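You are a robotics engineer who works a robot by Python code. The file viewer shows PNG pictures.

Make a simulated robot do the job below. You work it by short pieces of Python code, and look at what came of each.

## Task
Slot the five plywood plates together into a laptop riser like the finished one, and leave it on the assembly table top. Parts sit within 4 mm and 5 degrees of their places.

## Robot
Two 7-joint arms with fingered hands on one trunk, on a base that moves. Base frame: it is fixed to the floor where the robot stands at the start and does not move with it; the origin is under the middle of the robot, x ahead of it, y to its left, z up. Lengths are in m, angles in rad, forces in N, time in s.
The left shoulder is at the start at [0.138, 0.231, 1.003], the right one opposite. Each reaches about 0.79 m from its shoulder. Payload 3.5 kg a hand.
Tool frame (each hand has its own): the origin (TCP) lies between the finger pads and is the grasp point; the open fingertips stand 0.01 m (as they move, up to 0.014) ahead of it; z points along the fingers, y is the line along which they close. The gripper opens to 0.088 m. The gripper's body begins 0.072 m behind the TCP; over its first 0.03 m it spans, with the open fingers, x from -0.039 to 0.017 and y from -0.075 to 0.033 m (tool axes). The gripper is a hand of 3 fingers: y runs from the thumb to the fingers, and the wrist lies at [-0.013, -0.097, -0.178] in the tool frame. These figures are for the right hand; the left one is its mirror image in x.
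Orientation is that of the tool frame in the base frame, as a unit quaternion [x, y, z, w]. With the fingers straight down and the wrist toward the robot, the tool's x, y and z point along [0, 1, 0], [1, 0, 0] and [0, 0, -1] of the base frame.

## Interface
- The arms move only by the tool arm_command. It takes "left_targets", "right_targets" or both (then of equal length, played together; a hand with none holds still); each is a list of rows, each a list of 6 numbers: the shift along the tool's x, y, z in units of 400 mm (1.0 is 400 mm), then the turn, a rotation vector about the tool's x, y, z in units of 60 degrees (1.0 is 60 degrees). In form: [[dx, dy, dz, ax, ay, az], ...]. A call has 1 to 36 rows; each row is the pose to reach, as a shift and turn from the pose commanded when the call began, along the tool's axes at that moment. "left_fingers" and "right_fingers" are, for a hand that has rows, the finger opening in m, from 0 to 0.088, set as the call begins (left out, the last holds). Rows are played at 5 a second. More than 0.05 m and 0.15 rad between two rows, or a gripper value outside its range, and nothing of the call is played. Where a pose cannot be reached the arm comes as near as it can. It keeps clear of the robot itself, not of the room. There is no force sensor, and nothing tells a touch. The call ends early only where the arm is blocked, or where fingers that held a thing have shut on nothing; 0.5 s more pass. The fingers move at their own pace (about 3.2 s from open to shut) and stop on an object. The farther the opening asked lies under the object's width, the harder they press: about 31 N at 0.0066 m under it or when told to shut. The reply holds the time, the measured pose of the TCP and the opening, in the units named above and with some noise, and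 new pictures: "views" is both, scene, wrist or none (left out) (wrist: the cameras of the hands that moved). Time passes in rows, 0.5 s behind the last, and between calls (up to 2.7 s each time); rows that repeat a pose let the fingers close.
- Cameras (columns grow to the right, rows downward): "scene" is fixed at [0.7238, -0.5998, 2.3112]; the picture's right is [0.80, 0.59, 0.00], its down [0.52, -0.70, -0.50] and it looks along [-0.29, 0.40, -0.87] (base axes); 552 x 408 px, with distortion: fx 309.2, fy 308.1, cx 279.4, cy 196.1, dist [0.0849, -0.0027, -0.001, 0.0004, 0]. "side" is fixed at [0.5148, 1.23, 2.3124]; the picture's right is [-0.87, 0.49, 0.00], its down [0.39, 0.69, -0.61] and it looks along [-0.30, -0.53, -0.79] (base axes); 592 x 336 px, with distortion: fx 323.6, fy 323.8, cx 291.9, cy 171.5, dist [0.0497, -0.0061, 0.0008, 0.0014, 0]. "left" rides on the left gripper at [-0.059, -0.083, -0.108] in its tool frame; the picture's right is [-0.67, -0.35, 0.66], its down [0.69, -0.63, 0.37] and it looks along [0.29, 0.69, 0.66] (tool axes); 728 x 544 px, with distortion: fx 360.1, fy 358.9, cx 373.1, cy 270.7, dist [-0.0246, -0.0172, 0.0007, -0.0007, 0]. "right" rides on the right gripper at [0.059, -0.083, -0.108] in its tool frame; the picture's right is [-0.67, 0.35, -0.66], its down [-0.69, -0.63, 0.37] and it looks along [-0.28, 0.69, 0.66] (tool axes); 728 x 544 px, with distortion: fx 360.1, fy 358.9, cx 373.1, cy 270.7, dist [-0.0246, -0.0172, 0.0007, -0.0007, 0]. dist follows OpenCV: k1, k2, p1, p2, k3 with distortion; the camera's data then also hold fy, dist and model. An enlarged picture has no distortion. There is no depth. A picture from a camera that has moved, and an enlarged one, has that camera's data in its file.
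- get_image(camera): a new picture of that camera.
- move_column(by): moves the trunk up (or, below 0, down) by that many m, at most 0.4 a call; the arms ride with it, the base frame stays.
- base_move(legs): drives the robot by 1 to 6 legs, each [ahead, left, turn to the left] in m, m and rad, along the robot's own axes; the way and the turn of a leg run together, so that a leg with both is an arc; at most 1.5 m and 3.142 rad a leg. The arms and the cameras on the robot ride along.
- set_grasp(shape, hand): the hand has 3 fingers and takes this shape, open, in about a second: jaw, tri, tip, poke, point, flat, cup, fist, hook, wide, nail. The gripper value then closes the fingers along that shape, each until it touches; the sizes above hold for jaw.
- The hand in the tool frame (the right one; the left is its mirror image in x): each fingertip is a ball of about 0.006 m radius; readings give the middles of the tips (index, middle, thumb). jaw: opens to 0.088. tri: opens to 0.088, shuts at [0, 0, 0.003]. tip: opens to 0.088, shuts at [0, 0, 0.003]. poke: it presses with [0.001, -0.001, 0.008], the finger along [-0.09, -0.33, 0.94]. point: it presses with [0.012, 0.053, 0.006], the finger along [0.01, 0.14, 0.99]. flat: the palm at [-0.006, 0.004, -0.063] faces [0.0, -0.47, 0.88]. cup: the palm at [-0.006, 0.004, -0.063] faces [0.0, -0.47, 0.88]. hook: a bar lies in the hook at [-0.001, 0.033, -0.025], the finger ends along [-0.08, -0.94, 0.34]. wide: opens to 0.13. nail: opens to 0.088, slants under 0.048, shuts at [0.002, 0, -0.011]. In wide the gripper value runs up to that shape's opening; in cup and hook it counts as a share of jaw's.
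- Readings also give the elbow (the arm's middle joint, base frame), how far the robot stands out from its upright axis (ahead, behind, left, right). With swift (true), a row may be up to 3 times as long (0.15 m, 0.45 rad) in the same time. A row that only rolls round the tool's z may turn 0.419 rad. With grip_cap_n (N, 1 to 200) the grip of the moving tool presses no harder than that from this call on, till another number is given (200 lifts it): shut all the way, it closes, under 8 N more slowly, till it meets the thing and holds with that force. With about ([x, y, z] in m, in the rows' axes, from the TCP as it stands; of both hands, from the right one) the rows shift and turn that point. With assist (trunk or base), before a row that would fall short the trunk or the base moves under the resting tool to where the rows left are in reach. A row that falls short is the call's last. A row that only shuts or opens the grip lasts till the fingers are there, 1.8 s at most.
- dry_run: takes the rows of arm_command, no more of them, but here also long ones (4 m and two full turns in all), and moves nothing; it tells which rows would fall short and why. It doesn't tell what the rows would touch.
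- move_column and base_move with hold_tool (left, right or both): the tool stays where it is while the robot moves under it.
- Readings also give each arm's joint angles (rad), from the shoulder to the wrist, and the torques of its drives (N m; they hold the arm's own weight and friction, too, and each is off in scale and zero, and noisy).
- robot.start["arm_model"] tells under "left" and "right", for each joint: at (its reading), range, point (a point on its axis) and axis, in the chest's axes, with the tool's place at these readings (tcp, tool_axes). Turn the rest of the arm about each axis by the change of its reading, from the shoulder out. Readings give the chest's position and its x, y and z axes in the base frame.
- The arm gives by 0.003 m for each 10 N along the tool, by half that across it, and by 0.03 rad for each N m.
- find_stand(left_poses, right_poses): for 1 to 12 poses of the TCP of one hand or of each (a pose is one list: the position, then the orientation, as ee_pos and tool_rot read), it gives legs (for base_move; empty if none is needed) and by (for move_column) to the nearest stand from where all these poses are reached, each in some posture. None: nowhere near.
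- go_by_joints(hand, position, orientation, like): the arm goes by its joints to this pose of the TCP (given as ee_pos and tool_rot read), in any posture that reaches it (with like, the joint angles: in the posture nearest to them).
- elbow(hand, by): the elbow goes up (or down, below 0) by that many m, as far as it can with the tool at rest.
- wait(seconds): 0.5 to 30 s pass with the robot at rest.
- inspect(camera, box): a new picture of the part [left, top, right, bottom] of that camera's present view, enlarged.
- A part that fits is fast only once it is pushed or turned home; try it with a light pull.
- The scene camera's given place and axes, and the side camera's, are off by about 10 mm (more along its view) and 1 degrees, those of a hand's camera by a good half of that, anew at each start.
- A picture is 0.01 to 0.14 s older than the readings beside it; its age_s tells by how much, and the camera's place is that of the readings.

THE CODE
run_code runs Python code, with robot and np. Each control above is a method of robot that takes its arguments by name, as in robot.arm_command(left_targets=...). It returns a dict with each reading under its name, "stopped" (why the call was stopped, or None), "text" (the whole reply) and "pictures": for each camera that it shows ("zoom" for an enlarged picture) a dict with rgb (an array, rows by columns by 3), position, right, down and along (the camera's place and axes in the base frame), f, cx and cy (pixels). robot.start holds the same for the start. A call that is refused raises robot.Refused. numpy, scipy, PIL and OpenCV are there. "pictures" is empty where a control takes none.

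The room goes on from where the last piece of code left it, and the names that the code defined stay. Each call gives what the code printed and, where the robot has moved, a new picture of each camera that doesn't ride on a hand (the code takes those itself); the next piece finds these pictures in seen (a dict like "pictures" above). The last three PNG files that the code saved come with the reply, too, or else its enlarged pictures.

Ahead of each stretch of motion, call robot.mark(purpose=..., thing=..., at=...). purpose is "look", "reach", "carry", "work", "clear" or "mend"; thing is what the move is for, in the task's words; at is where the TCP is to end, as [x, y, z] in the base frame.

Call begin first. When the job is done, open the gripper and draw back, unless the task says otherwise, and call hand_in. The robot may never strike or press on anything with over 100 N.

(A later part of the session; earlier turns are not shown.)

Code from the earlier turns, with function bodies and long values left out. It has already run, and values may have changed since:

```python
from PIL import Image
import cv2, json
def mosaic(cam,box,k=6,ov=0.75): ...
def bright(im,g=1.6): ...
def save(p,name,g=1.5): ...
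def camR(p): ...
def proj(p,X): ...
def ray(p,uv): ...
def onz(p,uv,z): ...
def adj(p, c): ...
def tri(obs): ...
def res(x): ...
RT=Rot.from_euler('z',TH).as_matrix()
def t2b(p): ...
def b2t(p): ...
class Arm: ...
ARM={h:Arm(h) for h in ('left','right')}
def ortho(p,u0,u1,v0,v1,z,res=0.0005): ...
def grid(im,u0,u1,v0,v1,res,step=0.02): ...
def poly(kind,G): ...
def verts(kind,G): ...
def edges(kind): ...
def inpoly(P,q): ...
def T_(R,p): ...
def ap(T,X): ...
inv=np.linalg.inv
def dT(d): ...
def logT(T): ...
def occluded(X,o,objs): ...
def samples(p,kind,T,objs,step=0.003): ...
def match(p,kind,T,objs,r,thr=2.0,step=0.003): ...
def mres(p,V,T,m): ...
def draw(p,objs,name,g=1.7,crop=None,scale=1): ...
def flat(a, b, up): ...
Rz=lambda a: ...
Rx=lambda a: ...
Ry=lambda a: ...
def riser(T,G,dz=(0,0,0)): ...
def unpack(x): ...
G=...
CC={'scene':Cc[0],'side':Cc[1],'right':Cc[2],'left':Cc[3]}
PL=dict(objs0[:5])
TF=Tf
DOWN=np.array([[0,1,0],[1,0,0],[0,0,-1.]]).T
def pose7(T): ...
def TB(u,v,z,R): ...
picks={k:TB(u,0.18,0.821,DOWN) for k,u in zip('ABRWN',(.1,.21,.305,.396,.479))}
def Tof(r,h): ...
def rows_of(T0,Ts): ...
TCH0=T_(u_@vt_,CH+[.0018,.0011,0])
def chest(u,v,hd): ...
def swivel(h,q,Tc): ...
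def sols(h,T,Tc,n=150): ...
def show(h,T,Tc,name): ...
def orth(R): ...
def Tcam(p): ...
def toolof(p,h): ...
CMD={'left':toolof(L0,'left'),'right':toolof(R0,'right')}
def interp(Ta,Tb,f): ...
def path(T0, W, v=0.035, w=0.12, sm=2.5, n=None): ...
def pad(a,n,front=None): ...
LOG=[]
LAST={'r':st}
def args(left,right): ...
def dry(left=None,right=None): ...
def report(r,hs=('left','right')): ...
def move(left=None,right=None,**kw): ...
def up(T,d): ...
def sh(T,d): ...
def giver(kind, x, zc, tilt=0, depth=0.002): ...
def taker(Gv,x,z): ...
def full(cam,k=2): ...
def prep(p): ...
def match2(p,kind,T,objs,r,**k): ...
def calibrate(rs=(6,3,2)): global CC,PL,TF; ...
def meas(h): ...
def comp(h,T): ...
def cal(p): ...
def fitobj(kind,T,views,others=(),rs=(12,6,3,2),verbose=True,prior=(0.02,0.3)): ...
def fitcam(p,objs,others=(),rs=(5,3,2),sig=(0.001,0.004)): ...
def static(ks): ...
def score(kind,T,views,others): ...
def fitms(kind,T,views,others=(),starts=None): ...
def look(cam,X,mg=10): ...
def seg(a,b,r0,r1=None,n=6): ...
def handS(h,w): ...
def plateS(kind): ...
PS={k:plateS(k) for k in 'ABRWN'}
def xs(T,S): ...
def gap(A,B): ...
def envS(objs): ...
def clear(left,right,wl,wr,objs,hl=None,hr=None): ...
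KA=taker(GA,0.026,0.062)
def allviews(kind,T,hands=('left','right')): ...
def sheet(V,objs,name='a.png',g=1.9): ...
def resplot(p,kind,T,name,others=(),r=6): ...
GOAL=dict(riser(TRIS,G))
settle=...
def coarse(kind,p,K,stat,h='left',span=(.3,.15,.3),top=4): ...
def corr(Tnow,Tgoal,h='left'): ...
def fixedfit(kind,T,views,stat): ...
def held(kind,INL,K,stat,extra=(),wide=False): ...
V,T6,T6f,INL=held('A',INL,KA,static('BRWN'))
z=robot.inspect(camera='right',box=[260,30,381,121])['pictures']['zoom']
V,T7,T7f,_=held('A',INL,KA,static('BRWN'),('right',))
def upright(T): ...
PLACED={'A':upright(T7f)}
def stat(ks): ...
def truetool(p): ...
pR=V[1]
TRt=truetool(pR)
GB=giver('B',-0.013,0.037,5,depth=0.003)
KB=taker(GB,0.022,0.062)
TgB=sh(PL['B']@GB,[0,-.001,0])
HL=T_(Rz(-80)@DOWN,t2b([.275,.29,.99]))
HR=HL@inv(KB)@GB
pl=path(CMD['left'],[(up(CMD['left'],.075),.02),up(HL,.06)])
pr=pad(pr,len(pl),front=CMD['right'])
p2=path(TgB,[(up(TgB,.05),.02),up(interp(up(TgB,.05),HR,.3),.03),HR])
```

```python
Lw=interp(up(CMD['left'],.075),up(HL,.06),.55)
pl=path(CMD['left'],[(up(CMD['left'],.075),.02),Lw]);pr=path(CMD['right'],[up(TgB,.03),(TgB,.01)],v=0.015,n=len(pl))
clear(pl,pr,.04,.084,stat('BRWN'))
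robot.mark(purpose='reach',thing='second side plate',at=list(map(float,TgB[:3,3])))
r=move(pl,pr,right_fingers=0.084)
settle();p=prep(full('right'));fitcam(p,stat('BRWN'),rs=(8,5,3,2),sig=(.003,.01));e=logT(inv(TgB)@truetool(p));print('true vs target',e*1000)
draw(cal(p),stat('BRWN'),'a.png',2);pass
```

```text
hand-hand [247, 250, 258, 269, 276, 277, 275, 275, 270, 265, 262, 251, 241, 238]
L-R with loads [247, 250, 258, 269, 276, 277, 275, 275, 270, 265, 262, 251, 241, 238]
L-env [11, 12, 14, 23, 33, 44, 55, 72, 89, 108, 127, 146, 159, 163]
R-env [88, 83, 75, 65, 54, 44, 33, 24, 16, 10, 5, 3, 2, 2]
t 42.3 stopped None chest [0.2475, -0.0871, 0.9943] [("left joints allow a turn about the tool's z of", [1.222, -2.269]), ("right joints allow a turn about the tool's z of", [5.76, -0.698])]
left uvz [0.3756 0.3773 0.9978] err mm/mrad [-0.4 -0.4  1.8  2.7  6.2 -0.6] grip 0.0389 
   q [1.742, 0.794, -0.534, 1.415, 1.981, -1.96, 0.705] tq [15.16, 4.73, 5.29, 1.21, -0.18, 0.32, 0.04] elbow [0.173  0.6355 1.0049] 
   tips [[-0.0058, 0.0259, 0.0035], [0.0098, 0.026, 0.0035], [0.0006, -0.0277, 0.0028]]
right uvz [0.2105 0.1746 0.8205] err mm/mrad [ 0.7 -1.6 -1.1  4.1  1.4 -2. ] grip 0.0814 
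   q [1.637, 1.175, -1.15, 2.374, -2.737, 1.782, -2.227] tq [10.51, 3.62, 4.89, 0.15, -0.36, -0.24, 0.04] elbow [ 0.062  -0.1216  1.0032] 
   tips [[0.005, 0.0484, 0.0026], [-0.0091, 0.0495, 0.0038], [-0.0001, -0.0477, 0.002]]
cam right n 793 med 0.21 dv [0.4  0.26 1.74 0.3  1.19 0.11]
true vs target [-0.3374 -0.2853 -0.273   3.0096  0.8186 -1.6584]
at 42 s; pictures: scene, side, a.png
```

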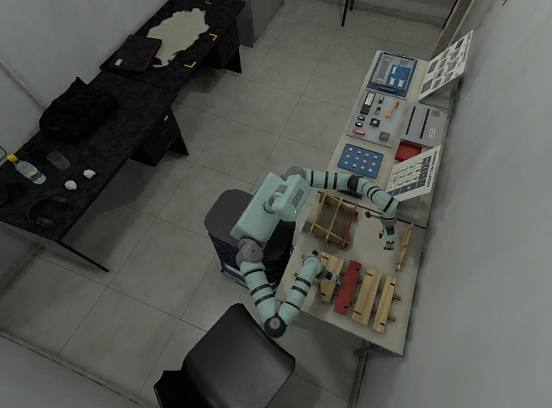

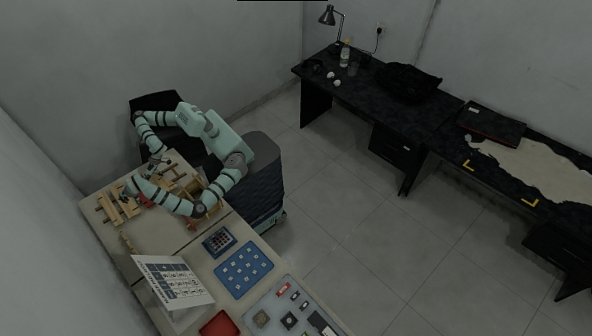

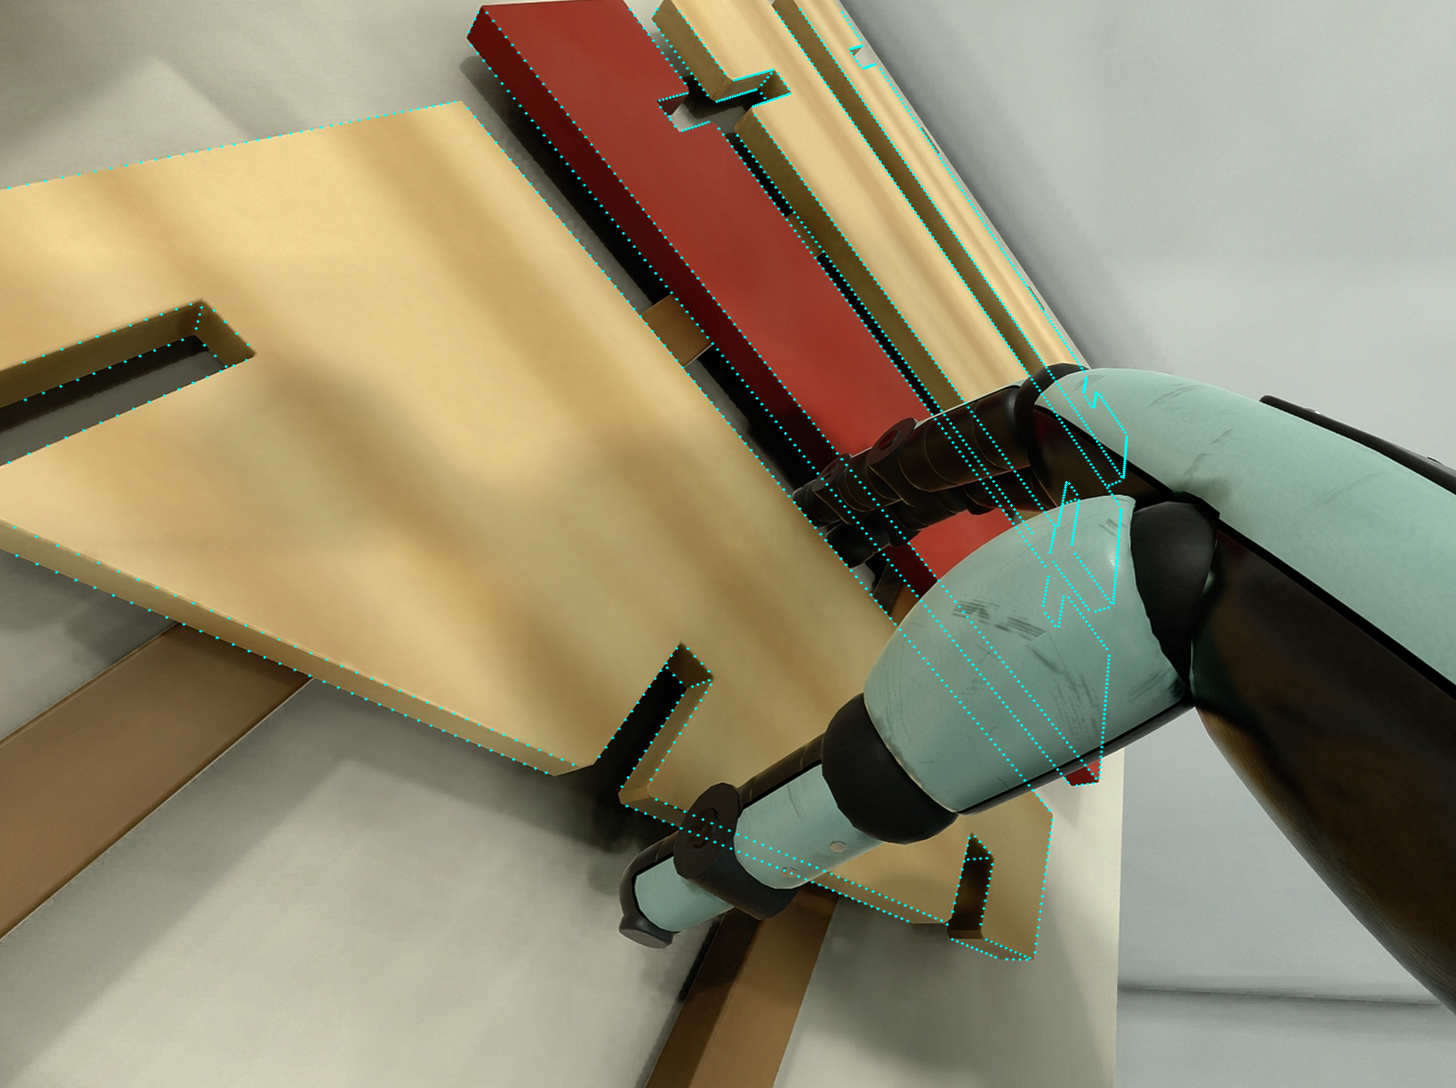

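```python
r=move(right=[CMD['right']]*2,right_fingers=0.060,grip_cap_n=25)
settle();p=prep(full('right'));fitcam(p,stat('RWN'),[('B',PL['B'])],rs=(6,3,2),sig=(.002,.005))
TBn=fitms('B',PL['B'],[p],stat('RWN'));INH=inv(truetool(p))@TBn;print(logT(INH@GB)*1000)
draw(cal(p),[('B',TBn)]+stat('RWN'),'a.png',2)
HR=HL@inv(KB)@inv(INH);c=CMD['right']
pr=path(c,[(up(c,.04),.02),up(interp(up(c,.04),HR,.3),.02),HR]);pl=path(CMD['left'],[up(HL,.06)],v=0.02);pl=pad(pl,len(pr),front=CMD['left'])
clear(pl,pr,.04,.076,stat('RWN'),hr=('B',INH));dry(pl,pr)
```

```text
t 43.6 stopped None chest [0.2475, -0.0871, 0.9943] [("right joints allow a turn about the tool's z of", [5.76, -0.698])]
right uvz [0.2106 0.1747 0.8204] err mm/mrad [ 0.7 -1.5 -1.1  3.6  1.5 -2.4] grip 0.0737 
   q [1.637, 1.175, -1.15, 2.375, -2.738, 1.782, -2.227] tq [9.77, 2.95, 4.33, 0.66, -0.25, -0.15, 0.1] elbow [ 0.062  -0.1216  1.0032] 
   tips [[0.0047, 0.0421, 0.0035], [-0.0107, 0.0414, 0.0038], [-0.0006, -0.0392, 0.0033]]
cam right n 520 med 0.2 dv [ 0.46  0.26  1.63  0.15  1.28 -0.05]
fit B n 274 med 0.17 inl 0.84 moved [ 0.  0. -0.  0. -0. -0.]
   score 210 from guess [ 0.7 -0.  -0.2 -0.6  0.9  0.2]
[ 1.0019  1.5597  0.2958 -3.1936 -0.9684  2.9709]
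hand-hand [236, 232, 225, 218, 209, 194, 180, 170, 163, 159, 158, 158, 161, 165, 151, 132, 113, 94, 77, 62, 48, 41, 40]
L-R with loads [220, 211, 198, 182, 165, 149, 134, 119, 108, 98, 91, 84, 78, 68, 52, 30, 5, -11, -9, -2, 13, 22, 26]
L-env [163, 163, 163, 163, 163, 163, 163, 163, 163, 163, 163, 163, 163, 167, 177, 177, 175, 175, 176, 178, 182, 185, 186]
R-env [14, 18, 28, 38, 37, 50, 55, 61, 65, 68, 70, 71, 74, 76, 79, 82, 85, 87, 88, 82, 76, 73, 73]
DRY 23 23 every row is in reach
at 44 s; pictures: scene, side, a.png
```

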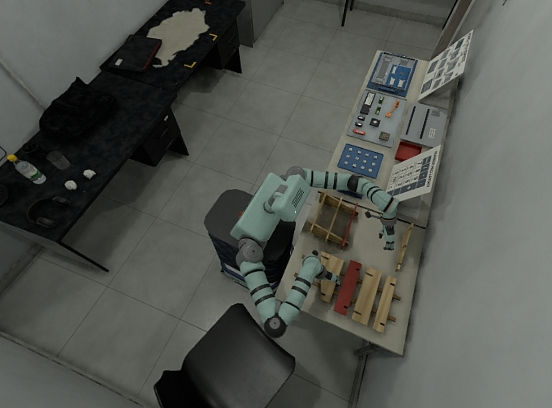

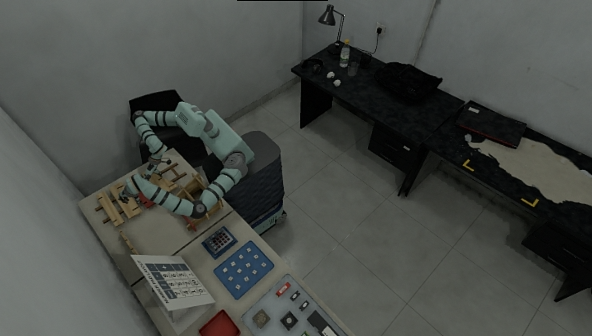

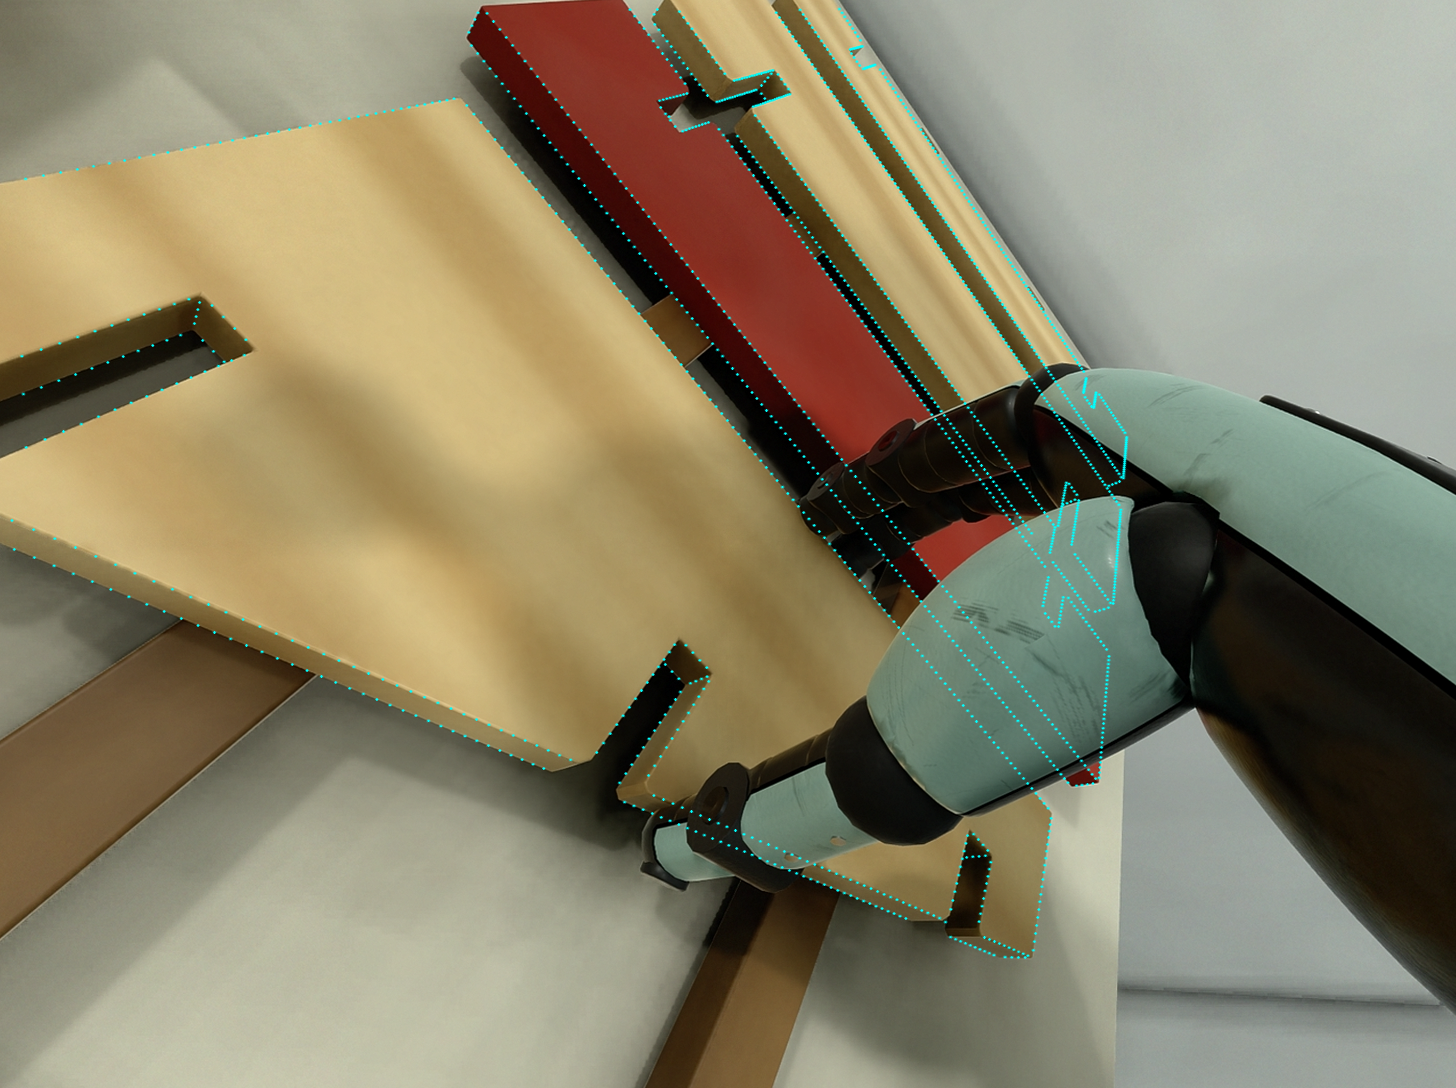

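```python
def clear(left,right,wl,wr,objs,hl=None,hr=None):
    n=max(len(left or []),len(right or []));L=pad(left or [CMD['left']],n);R=pad(right or [CMD['right']],n);E=envS(objs);o=[]
    for a,b in zip(L,R):
        A=xs(a,handS('left',wl));B=xs(b,handS('right',wr));hh=gap(A,B)
        if hl: A=np.vstack([A,xs(a@hl[1],PS[hl[0]])])
        if hr: B=np.vstack([B,xs(b@hr[1],PS[hr[0]])])
        o.append([hh,gap(A,B),gap(A,E),gap(B,E)])
    o=np.round(np.array(o).T*1000).astype(int)
    for n_,x in zip(('hand-hand','L-R with loads','L-env','R-env'),o): print(n_,x.tolist())
    return o
pr=path(c,[(up(c,.05),.02),up(interp(up(c,.05),HR,.3),.01),HR]);pl=path(CMD['left'],[sh(HL,[.02,-.05,-.09]),up(HL,.06)],v=0.02,n=len(pr)+1)
o=clear(pl,pr,.04,.076,stat('RWN'),hr=('B',INH))
if dry(pl,pr) and o[1].min()>=20:
    robot.mark(purpose='carry',thing='second side plate, to the left hand',at=list(map(float,HR[:3,3])))
    r=move(pl,pr)
    def offered(kind,INH,K,S):
        settle();T=meas('right')@INH;V=allviews(kind,T);T=fitms(kind,T,V[1:2]);T=fitms(kind,T,V[:1],S)
        I=inv(toolof(V[0],'left'))@T;print('taker pose from the left tool',np.round(logT(I@K)*1000,1));sheet(V,[(kind,T)]+S);return I
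    I=offered('B',INH,KB,stat('RWN'))
```

```text
hand-hand [236, 229, 220, 210, 200, 190, 182, 166, 145, 126, 108, 93, 82, 73, 68, 64, 62, 60, 58, 56, 48, 43, 40, 40]
L-R with loads [220, 211, 196, 180, 164, 147, 133, 120, 110, 98, 85, 71, 55, 39, 28, 23, 23, 23, 24, 23, 24, 25, 25, 26]
L-env [164, 167, 172, 179, 185, 187, 189, 192, 195, 198, 201, 205, 209, 211, 212, 210, 207, 202, 197, 193, 190, 188, 186, 186]
R-env [14, 18, 31, 40, 38, 47, 55, 59, 62, 65, 67, 69, 71, 74, 77, 80, 84, 86, 87, 83, 76, 73, 73, 73]
DRY 24 23 every row is in reach
t 48.7 stopped None chest [0.2479, -0.0873, 0.9942] [("left joints allow a turn about the tool's z of", [0.524, -2.618]), ("right joints allow a turn about the tool's z of", [3.84, -5.061])]
left uvz [0.2769 0.2893 1.0492] err mm/mrad [ 1.9  0.5  0.8  6.2  2.4 -2.6] grip 0.0389 
   q [1.918, 0.621, -0.548, 1.337, 2.452, -2.131, 0.391] tq [15.73, 4.64, 5.08, 0.77, 0.08, 0.33, 0.04] elbow [0.1813 0.5708 1.0427] 
   tips [[-0.0058, 0.0259, 0.0035], [0.0098, 0.026, 0.0035], [0.0006, -0.0277, 0.0028]]
right uvz [0.2384 0.2894 0.9673] err mm/mrad [-0.3 -0.8 -0.2  4.5 -0.9  2.2] grip 0.0739 
   q [1.239, 0.696, -0.274, 2.009, -2.114, 1.763, -0.883] tq [12.44, 3.85, 4.29, 1.61, 0.1, -0.5, -0.08] elbow [ 0.0824 -0.0562  0.8625] 
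   tips [[0.0042, 0.0412, 0.0041], [-0.0094, 0.0406, 0.0042], [-0.0003, -0.039, 0.0044]]
fit B n 274 med 0.16 inl 0.85 moved [ 0.  0. -0.  0.  0.  0.]
   score 197 from guess [0.3 0.3 0.  0.8 9.3 9.6]
fit B n 326 med 0.19 inl 0.89 moved [-0.  -0.  -0.  -0.  -0.1  0. ]
   score 251 from guess [ 0.6 -0.5  0.5 -1.1  3.6  3.4]
taker pose from the left tool [ -0.6   0.1  58.2  -2.  -17.4 -11.7]
at 49 s; pictures: scene, side, a.png
```

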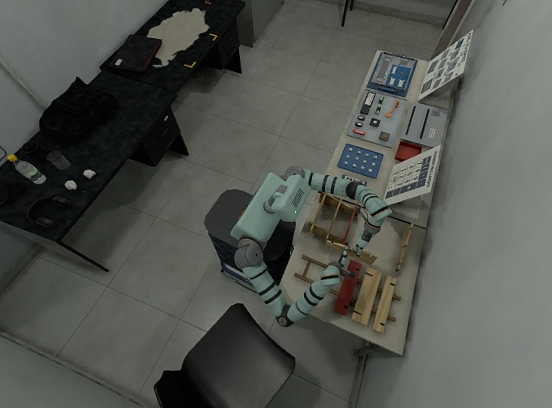

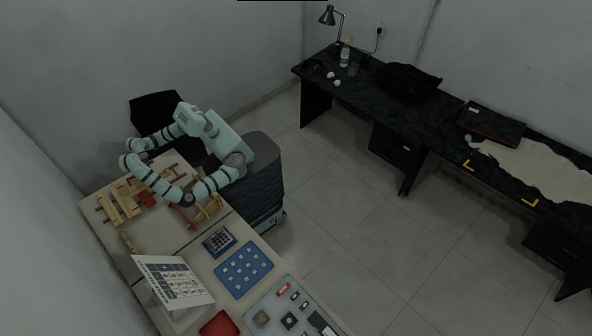

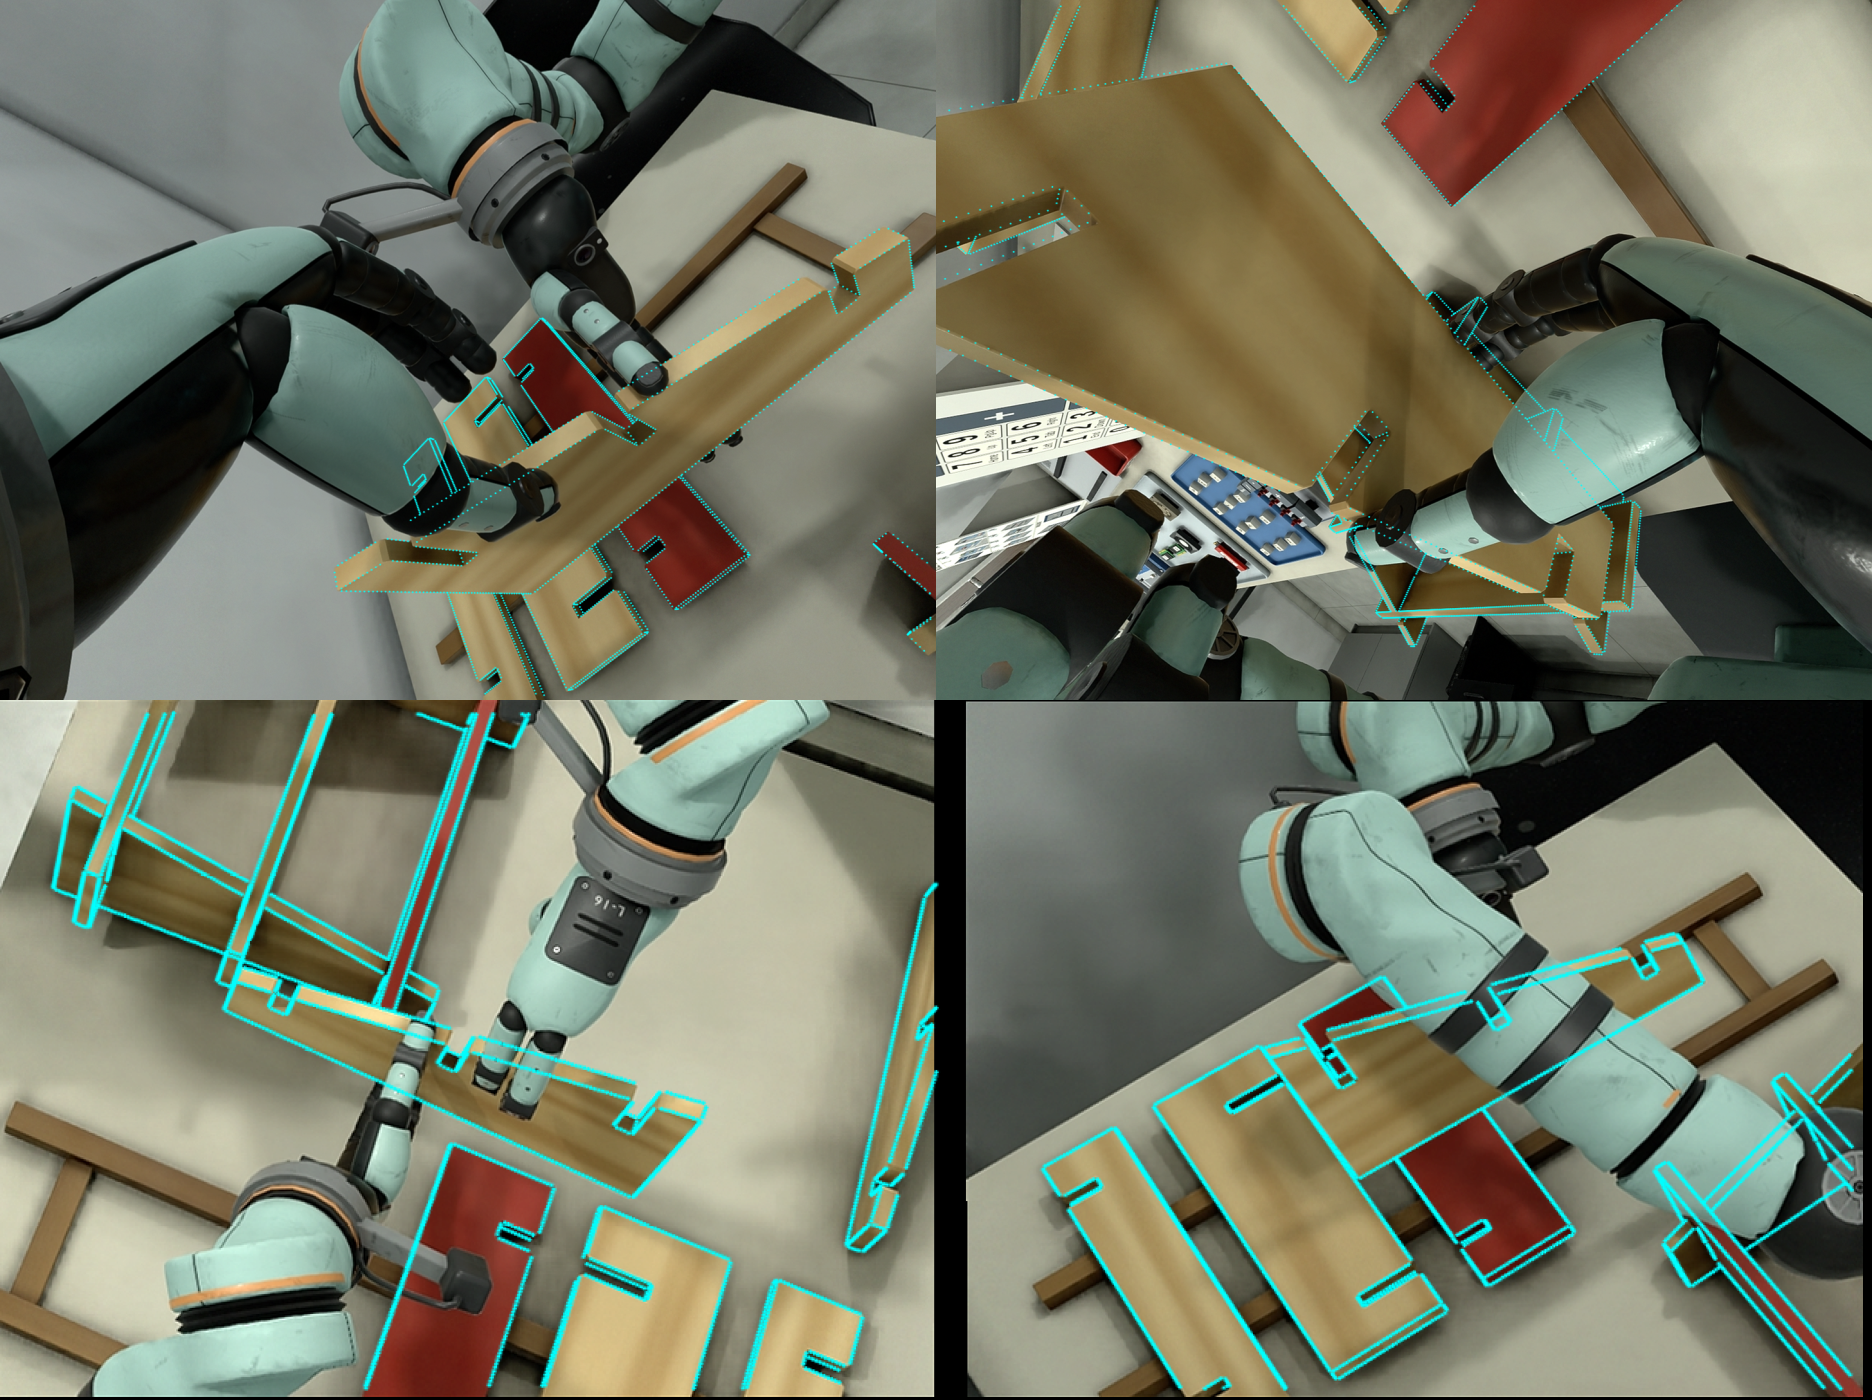

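```python
TCN=T_(Rz(np.degrees(0.1785)),[0,0,0])@TCH0;TCN[:3,3]=[0.2476,-0.087,0.9943]
def emu(h,q,Ts,W=None):
    A=ARM[h];o=[];q=np.array(q);Ta=TCN@T_(A.fk(q)[1],A.fk(q)[0])
    for T in Ts:
        d=logT(inv(Ta)@T);n=int(max(np.linalg.norm(d[:3])/.01,np.linalg.norm(d[3:])/.04))+1
        for i in range(n):
            L=inv(TCN)@interp(Ta,T,(i+1)/n);q,e=A.ik(L[:3,3],L[:3,:3],q)
        o.append(q.copy());Ta=T
    return o
def armS(h,q):
    P=ap(TCN,ARM[h].fk(q)[2]);return np.array(seg(P[1],P[3],.055,.055,14)+seg(P[3],P[5],.055,.045,14))
prev={}
for h,r_,Tc_,c_ in LOG:
    if r_['time_s']>28:
        if h in prev:
            q=emu(h,prev[h],[c_])[-1];print(h,r_['time_s'],'emu elbow',b2t(ap(TCN,ARM[h].fk(q)[2][3])),'real',b2t(r_[h+'_elbow']),'gap to model',round(gap(armS(h,r_[h+'_joint angles']),envS(riser(TF,G))),3))
        prev[h]=r_[h+'_joint angles']
def take(kind,I,K,name):
    Tk=CMD['left']@I@K@inv(dT(np.array([0,-.0008,0,0,0,-.008])))
    robot.mark(purpose='reach',thing=name,at=list(map(float,Tk[:3,3])))
    r=move(left=path(CMD['left'],[Tk],v=0.015))
    settle();p=prep(full('left'));T=fitms(kind,toolof(p,'left')@inv(K),[p]);e=logT(inv(toolof(p,'left'))@T@K);print('before closing',e*1000)
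    if abs(e[1]+.0008)>0.0025 or r['stopped']: return None
    r=move(left=[CMD['left']],left_fingers=0.0,grip_cap_n=10)
    settle();p=prep(full('left'));T=fitms(kind,T,[p]);I=inv(toolof(p,'left'))@T;print('closed',logT(I@K)*1000);draw(cal(p),[(kind,T)],'a.png',2);return I
INL=take('B',I,KB,'second side plate')
```

```text
left 32.6 emu elbow [0.1627 0.6621 0.9526] real [0.1585 0.6665 0.9573] gap to model 0.008
left 34.4 emu elbow [0.1714 0.6394 0.9597] real [0.1708 0.6421 0.9634] gap to model 0.003
left 35.8 emu elbow [0.1698 0.644  0.9583] real [0.1664 0.6487 0.9588] gap to model 0.003
left 36.9 emu elbow [0.1694 0.6443 0.9558] real [0.1678 0.6436 0.9572] gap to model 0.003
left 39.0 emu elbow [0.1694 0.6443 0.9559] real [0.1697 0.6471 0.9588] gap to model 0.002
left 42.3 emu elbow [0.173  0.6411 1.0083] real [0.173  0.6355 1.0049] gap to model 0.024
right 42.3 emu elbow [ 0.0604 -0.1278  1.0013] real [ 0.062  -0.1216  1.0032] gap to model 0.177
right 43.6 emu elbow [ 0.0604 -0.1278  1.0039] real [ 0.062  -0.1216  1.0032] gap to model 0.177
left 48.7 emu elbow [0.1833 0.5718 1.0374] real [0.1813 0.5708 1.0427] gap to model 0.041
right 48.7 emu elbow [ 0.0819 -0.0622  0.8724] real [ 0.0824 -0.0562  0.8625] gap to model 0.263
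t 50.4 stopped None chest [0.2491, -0.0874, 0.9913] [("left joints allow a turn about the tool's z of", [0.524, -2.618])]
left uvz [0.2748 0.2888 0.9899] err mm/mrad [0.6 0.4 1.8 0.6 3.7 0.5] grip 0.0389 
   q [1.761, 0.602, -0.517, 1.466, 2.344, -2.075, 0.374] tq [15.59, 4.42, 5.26, 0.81, 0.08, 0.29, 0.02] elbow [0.1842 0.5802 0.9876] 
   tips [[-0.0058, 0.0259, 0.0035], [0.0098, 0.026, 0.0035], [0.0006, -0.0277, 0.0028]]
fit B n 324 med 0.21 inl 0.86 moved [-0.  0. -0. -0. -0.  0.]
   score 242 from guess [ 0.1  2.5  0.3  5.5  2.  12.8]
before closing [  0.1954  -2.3999  -0.2428   5.5382  -2.0222 -12.7721]
t 52.9 stopped None chest [0.2492, -0.0874, 0.9913] [("left joints allow a turn about the tool's z of", [0.524, -2.618])]
left uvz [0.275  0.2888 0.9898] err mm/mrad [0.8 0.3 1.9 0.5 3.6 0.5] grip 0.0049 
   q [1.761, 0.602, -0.517, 1.466, 2.344, -2.075, 0.372] tq [15.65, 4.14, 5.51, 1.2, 0.21, 0.45, 0.04] elbow [0.1842 0.5802 0.9876] 
   tips [[-0.0042, 0.0061, 0.0035], [0.0094, 0.0058, 0.0026], [-0.0004, -0.0113, 0.0018]]
fit B n 325 med 0.21 inl 0.84 moved [ 0.  0.  0.  0. -0. -0.]
   score 243 from guess [ 0.4 -0.1  0.3  4.6  7.5 -6.7]
closed [ 0.8879 -1.7894 -0.4533 10.2121 -9.4898 -6.1961]
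at 53 s; pictures: scene, side, a.png
```

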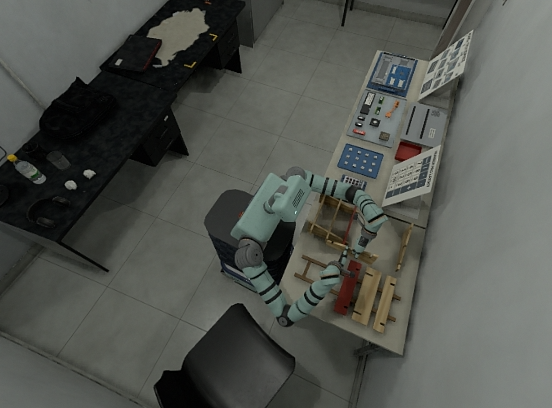

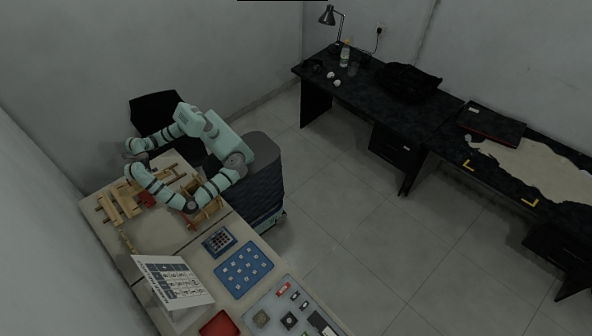

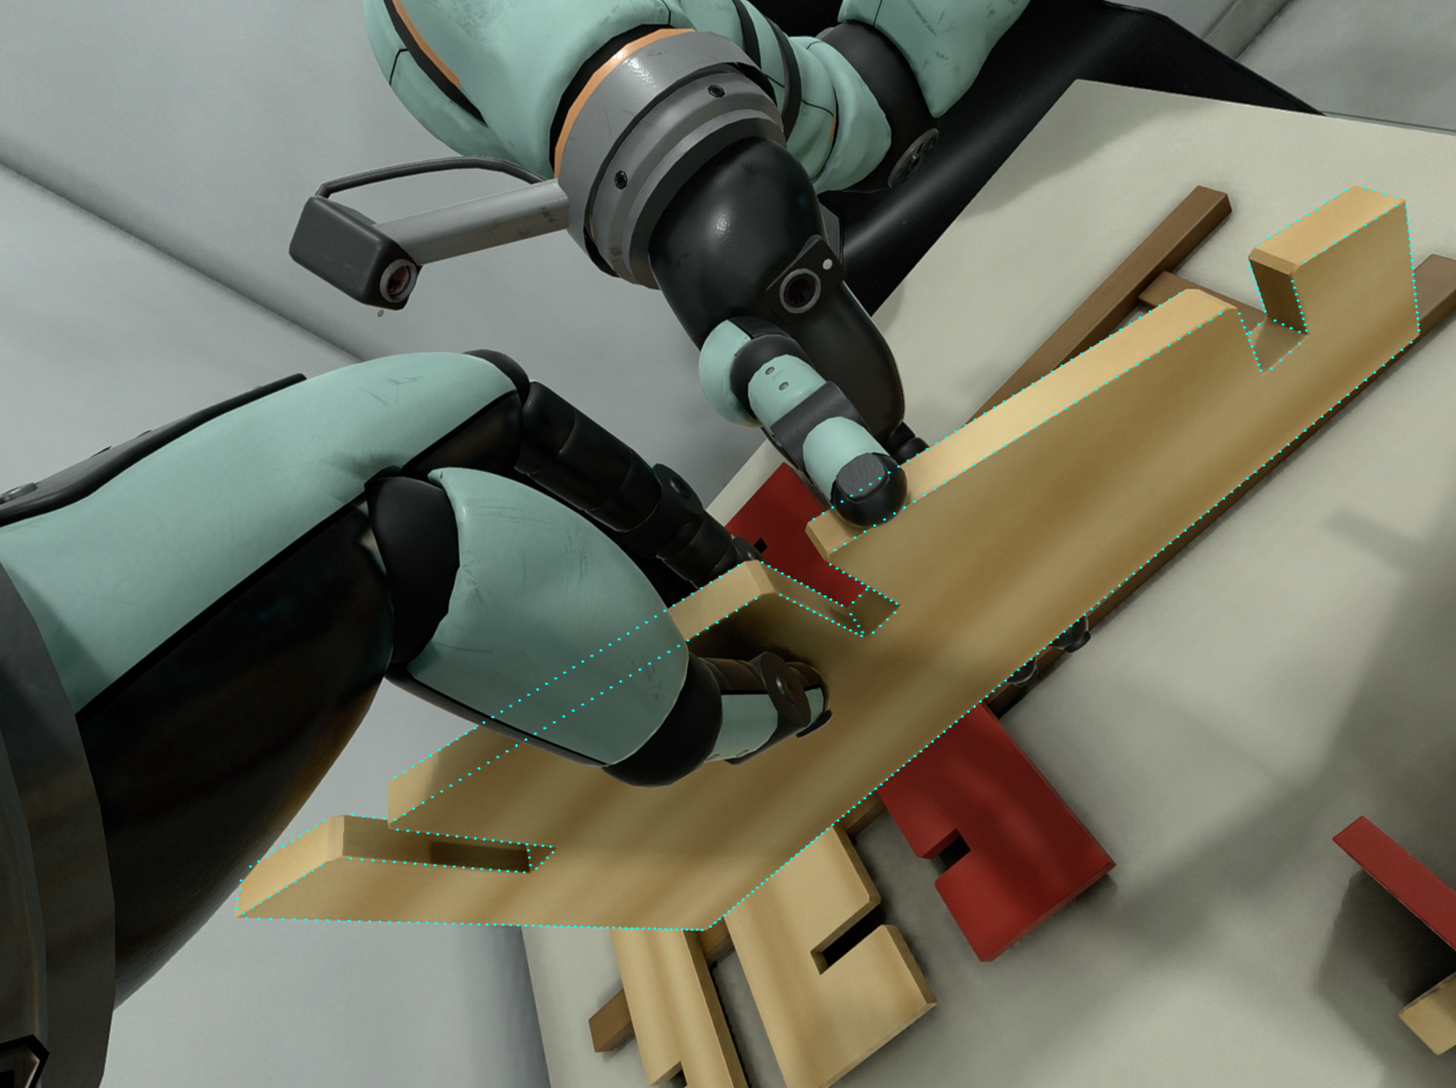

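```python
FX=np.vstack([ap(T,verts(k,G)) for k,T in riser(TF,G)])
p=look('scene',FX);fitcam(p,riser(TF,G),rs=(3,2),sig=(.005,.0001))
for h,r_,_,_ in LOG[-8:]: print(r_['time_s'],r_['chest position'],r_['chest axes'][0][2],r_['trunk travel left (down, up)'])
TRIS=PLACED['A']@T_(np.eye(3),[0,G['cs'],0]);GOAL=dict(riser(TRIS,G))
def tablegap(S):
    x=b2t(S[:,:3]);d=np.c_[np.maximum(-x[:,0],0),np.maximum(-x[:,1],0),np.maximum(x[:,2]-.8,0)];return float((np.linalg.norm(d,axis=1)-S[:,3]).min())
def armcheck(h,Ts,S,q0=None):
    qs=emu(h,LAST['r'][h+'_joint angles'] if q0 is None else q0,Ts);E=envS(S)
    g=[int(1000*min(gap(armS(h,q),E),tablegap(armS(h,q)))) for q in qs]
    print(h,'arm gaps',g,'end q',np.round(qs[-1],2),'elbow',b2t(ap(TCN,ARM[h].fk(qs[-1])[2][3])));return qs[-1]
Tp=GOAL['B']@KB
pl=path(CMD['left'],[up(Tp,.09),(up(Tp,.004),.02)])
q=armcheck('left',pl,stat('RWN'))
KN=T_(np.diag([-1,1,-1.]),[0,0,.03])
def KC(k,z): 
    K=T_(np.diag([-1,1,-1.]),[0,0,z])
    return K if (RT.T@(GOAL[k]@K)[:3,1])[1]<0 else T_(np.diag([1,-1,-1.]),[0,0,z])
for k,z in (('N',.028),('R',.038),('W',.05)):
    armcheck('left',[up(Tp,.1),up(HL,.1),up(HL,.04),up(GOAL[k]@KC(k,z),.1),GOAL[k]@KC(k,z)],stat('RWN'),q)
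pr=path(CMD['right'],[sh(CMD['right'],[0,0,-.04]),up(picks['N'],.06)])
armcheck('right',pr+[picks['N']],stat('RWN'))
pr=path(CMD['right'],[sh(CMD['right'],[0,0,-.04]),up(picks['R'],.06)])
armcheck('right',pr+[picks['R']],stat('RWN'))
p=look('side',np.vstack([armS('left',LAST['r']['left_joint angles'])[:,:3],FX]),20);im=draw(cal(p),riser(TF,G),None,2);q_=cal(p)
for s_ in armS('left',LAST['r']['left_joint angles'])[::3]:
    uv=proj(q_,s_[:3])[0];cv2.circle(im,(int(uv[0]),int(uv[1])),int(s_[3]*q_['f']/((s_[:3]-q_['position'])@q_['along'])),(255,0,0),1)
Image.fromarray(im).save('a.png')
```

```text
cam scene n 1341 med 0.13 dv [ 0.11 -0.14  1.16 -0.01  0.    0.  ]
39.0 [0.2476, -0.087, 0.9943] -0.3494 [-0.088, 0.367]
42.3 [0.2475, -0.0871, 0.9943] -0.3493 [-0.088, 0.367]
42.3 [0.2475, -0.0871, 0.9943] -0.3493 [-0.088, 0.367]
43.6 [0.2475, -0.0871, 0.9943] -0.3493 [-0.088, 0.367]
48.7 [0.2479, -0.0873, 0.9942] -0.3497 [-0.088, 0.367]
48.7 [0.2479, -0.0873, 0.9942] -0.3497 [-0.088, 0.367]
50.4 [0.2491, -0.0874, 0.9913] -0.3521 [-0.088, 0.367]
52.9 [0.2492, -0.0874, 0.9913] -0.3521 [-0.088, 0.367]
left arm gaps [15, 14, 13, 13, 15, 18, 22, 27, 32, 37, 43, 48, 52, 56, 58, 58, 56, 53, 51, 49, 49] end q [ 1.47  1.22 -0.81  2.14  1.67 -1.95  1.89] elbow [0.109  0.7553 0.9856]
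left arm gaps [62, 55, 28, 16, -20] end q [ 1.46  0.67 -0.23  1.06  2.16 -2.22 -0.19] elbow [0.165  0.6337 0.9179]
left arm gaps [62, 55, 28, 14, -25] end q [ 1.52  0.52 -0.3   1.02  2.   -2.07 -0.21] elbow [0.1739 0.5843 0.916 ]
left arm gaps [62, 55, 28, 35, 0] end q [ 1.48  0.83 -0.2   0.98  2.36 -2.39 -0.21] elbow [0.1565 0.6735 0.9438]
right arm gaps [37, 44, 56, 69, 83, 95, 106, 116, 125, 133, 139, 144, 148, 151, 153, 154, 155, 155, 154, 153, 152, 152, 122] end q [ 1.76  0.67 -1.12  1.08 -2.51  1.38 -2.76] elbow [0.1389 0.0049 0.9819]
right arm gaps [37, 44, 56, 68, 80, 91, 101, 110, 118, 125, 131, 137, 141, 145, 149, 151, 154, 156, 157, 158, 159, 159, 140] end q [ 1.66  1.04 -1.15  2.02 -2.7   1.7  -2.35] elbow [ 0.088  -0.0967  0.9935]
at 53 s; pictures: a.png
```

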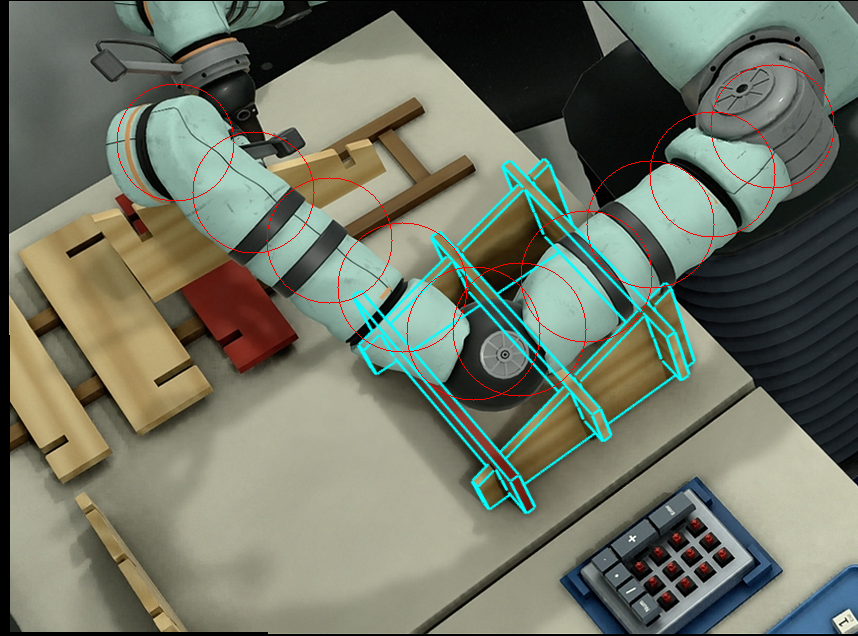

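```python
GN=giver('N',-0.023,0.023,0,depth=0.003);KN=taker(GN,0.012,0.023);TgN=PL['N']@GN;print(GN[:3,0],b2t(TgN[:3,3]))
c=CMD['right'];pr=[c]+path(c,[(sh(c,[0,0,-.045]),.02),up(TgN,.05)])
Tp=GOAL['B']@inv(INL);cl=CMD['left']
pl=[cl]*5+path(cl,[up(Tp,.10),(up(Tp,.006),.02)])
o=clear(pl,pr,.004,.088,stat('RWN'),hl=('B',INL));armcheck('left',pl,stat('RWN'));armcheck('right',pr,stat('RWN'))
if dry(pl,pr) and o[1,3:].min()>=10 and o[2].min()>15:
    robot.mark(purpose='carry',thing='second side plate',at=list(map(float,Tp[:3,3])))
    r=move(pl,pr,right_fingers=0.088)
    V,T6,T6f,INL=held('B',INL,KB,stat('RWN'),('right',))
```

```text
[ 1. -0.  0.] [0.4796 0.1561 0.8193]
hand-hand [15, 15, 15, 15, 11, 9, 14, 28, 45, 63, 83, 104, 126, 148, 169, 177, 186, 197, 209, 220, 225, 227, 226, 224, 224, 224]
L-R with loads [2, 4, 11, 15, 11, 9, 14, 28, 45, 63, 83, 104, 126, 137, 141, 146, 153, 156, 148, 144, 146, 152, 161, 173, 180, 183]
L-env [77, 77, 77, 77, 77, 77, 76, 75, 70, 65, 61, 58, 55, 53, 53, 54, 57, 64, 73, 74, 67, 54, 40, 32, 30, 30]
R-env [71, 74, 84, 91, 87, 82, 74, 69, 65, 61, 60, 55, 53, 50, 49, 47, 46, 44, 42, 41, 43, 40, 38, 38, 38, 38]
left arm gaps [16, 16, 16, 16, 16, 15, 14, 13, 14, 16, 19, 24, 29, 34, 40, 45, 50, 54, 58, 60, 59, 56, 53, 51, 49, 49] end q [ 1.48  1.22 -0.82  2.13  1.66 -1.95  1.89] elbow [0.1102 0.754  0.9869]
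right arm gaps [34, 36, 40, 48, 59, 72, 85, 97, 109, 118, 127, 134, 140, 144, 148, 150, 151, 152, 152, 151, 149, 148, 148] end q [ 1.83  0.73 -1.1   1.08 -2.48  1.46 -2.83] elbow [ 0.1358 -0.0061  1.0078]
DRY 26 23 every row is in reach
at 53 s; pictures: scene, side
```

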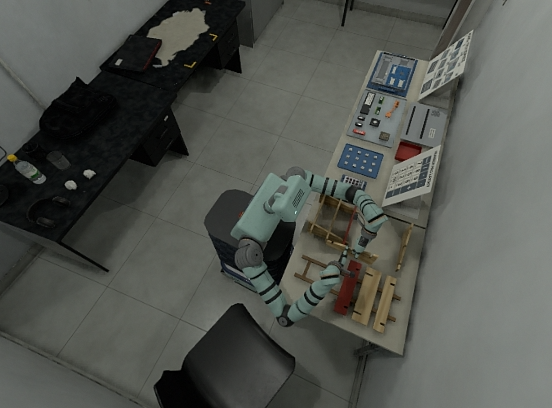

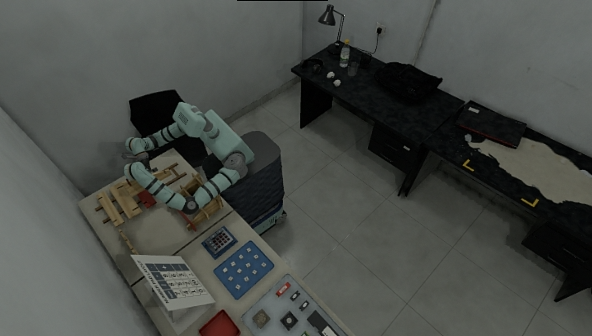

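```python
pr=[c]*3+path(c,[(sh(c,[0,0,-.075]),.02),up(TgN,.05)])
pl=[cl]*6+path(cl,[up(Tp,.10),(up(Tp,.006),.02)])
o=clear(pl,pr,.004,.088,stat('RWN'),hl=('B',INL))
if dry(pl,pr) and o[1,5:].min()>=10 and o[2].min()>15:
    robot.mark(purpose='carry',thing='second side plate',at=list(map(float,Tp[:3,3])))
    r=move(pl,pr,right_fingers=0.088)
    V,T6,T6f,INL=held('B',INL,KB,stat('RWN'),('right',))
```

```text
hand-hand [15, 15, 15, 15, 15, 17, 24, 39, 55, 66, 79, 93, 109, 126, 145, 165, 186, 207, 222, 230, 230, 226, 223, 222, 223, 224, 224]
L-R with loads [2, 2, 2, 4, 10, 17, 24, 39, 55, 66, 79, 93, 109, 115, 116, 118, 122, 128, 136, 147, 160, 171, 173, 176, 180, 182, 183]
L-env [77, 77, 77, 77, 77, 77, 77, 76, 75, 70, 65, 61, 58, 55, 53, 53, 54, 57, 64, 73, 74, 67, 54, 40, 32, 30, 30]
R-env [71, 71, 71, 74, 83, 92, 93, 90, 85, 80, 72, 68, 64, 60, 59, 55, 52, 50, 48, 47, 46, 44, 42, 41, 43, 40, 38]
DRY 27 27 every row is in reach
t 60.8 stopped None chest [0.248, -0.0857, 0.9939] [("left joints allow a turn about the tool's z of", [2.269, -0.873]), ("right joints allow a turn about the tool's z of", [0.873, -0.175])]
left uvz [0.313  0.4789 0.866 ] err mm/mrad [-0.3  2.6  1.9 -5.7 -0.4  1.8] grip 0.0044 
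   q [1.468, 1.206, -0.803, 2.128, 1.642, -1.957, 1.878] tq [12.17, 5.68, 6.72, -0.36, -0.54, -0.1, 0.01] elbow [0.1111 0.7538 0.9847] 
   tips [[-0.0042, 0.0061, 0.0035], [0.0094, 0.0058, 0.0026], [-0.0004, -0.0113, 0.0018]]
right uvz [0.48   0.1559 0.8702] err mm/mrad [-0.2  0.4 -0.8 -3.4  3.4  3.4] grip 0.0828 
   q [1.881, 0.742, -1.208, 1.063, -2.377, 1.393, -2.784] tq [16.09, 4.84, 4.93, 0.3, -0.17, -0.36, 0.04] elbow [ 0.1349 -0.0033  1.0214] 
   tips [[0.0049, 0.0493, 0.0021], [-0.009, 0.0504, 0.0029], [0.0003, -0.0501, 0.0008]]
fit B n 334 med 0.26 inl 0.83 moved [ 0. -0. -0.  0. -0. -0.]
   score 227 from guess [-0.3  1.7 -0.1 38.9  1.7 36.2]
in hand [  0.7  -1.9  -0.3  49.3 -11.1 -42.2]
fit B n 589 med 0.15 inl 0.92 moved [ 0.   0.1 -0.1  1.1  0.   0.1]
to goal: hand cam [-0.7 -1.2  4.  33.2  2.2 34.3] fixed cams [-0.1  1.2  3.6 34.3  2.3 31.9]
at 61 s; pictures: scene, side, a.png
```

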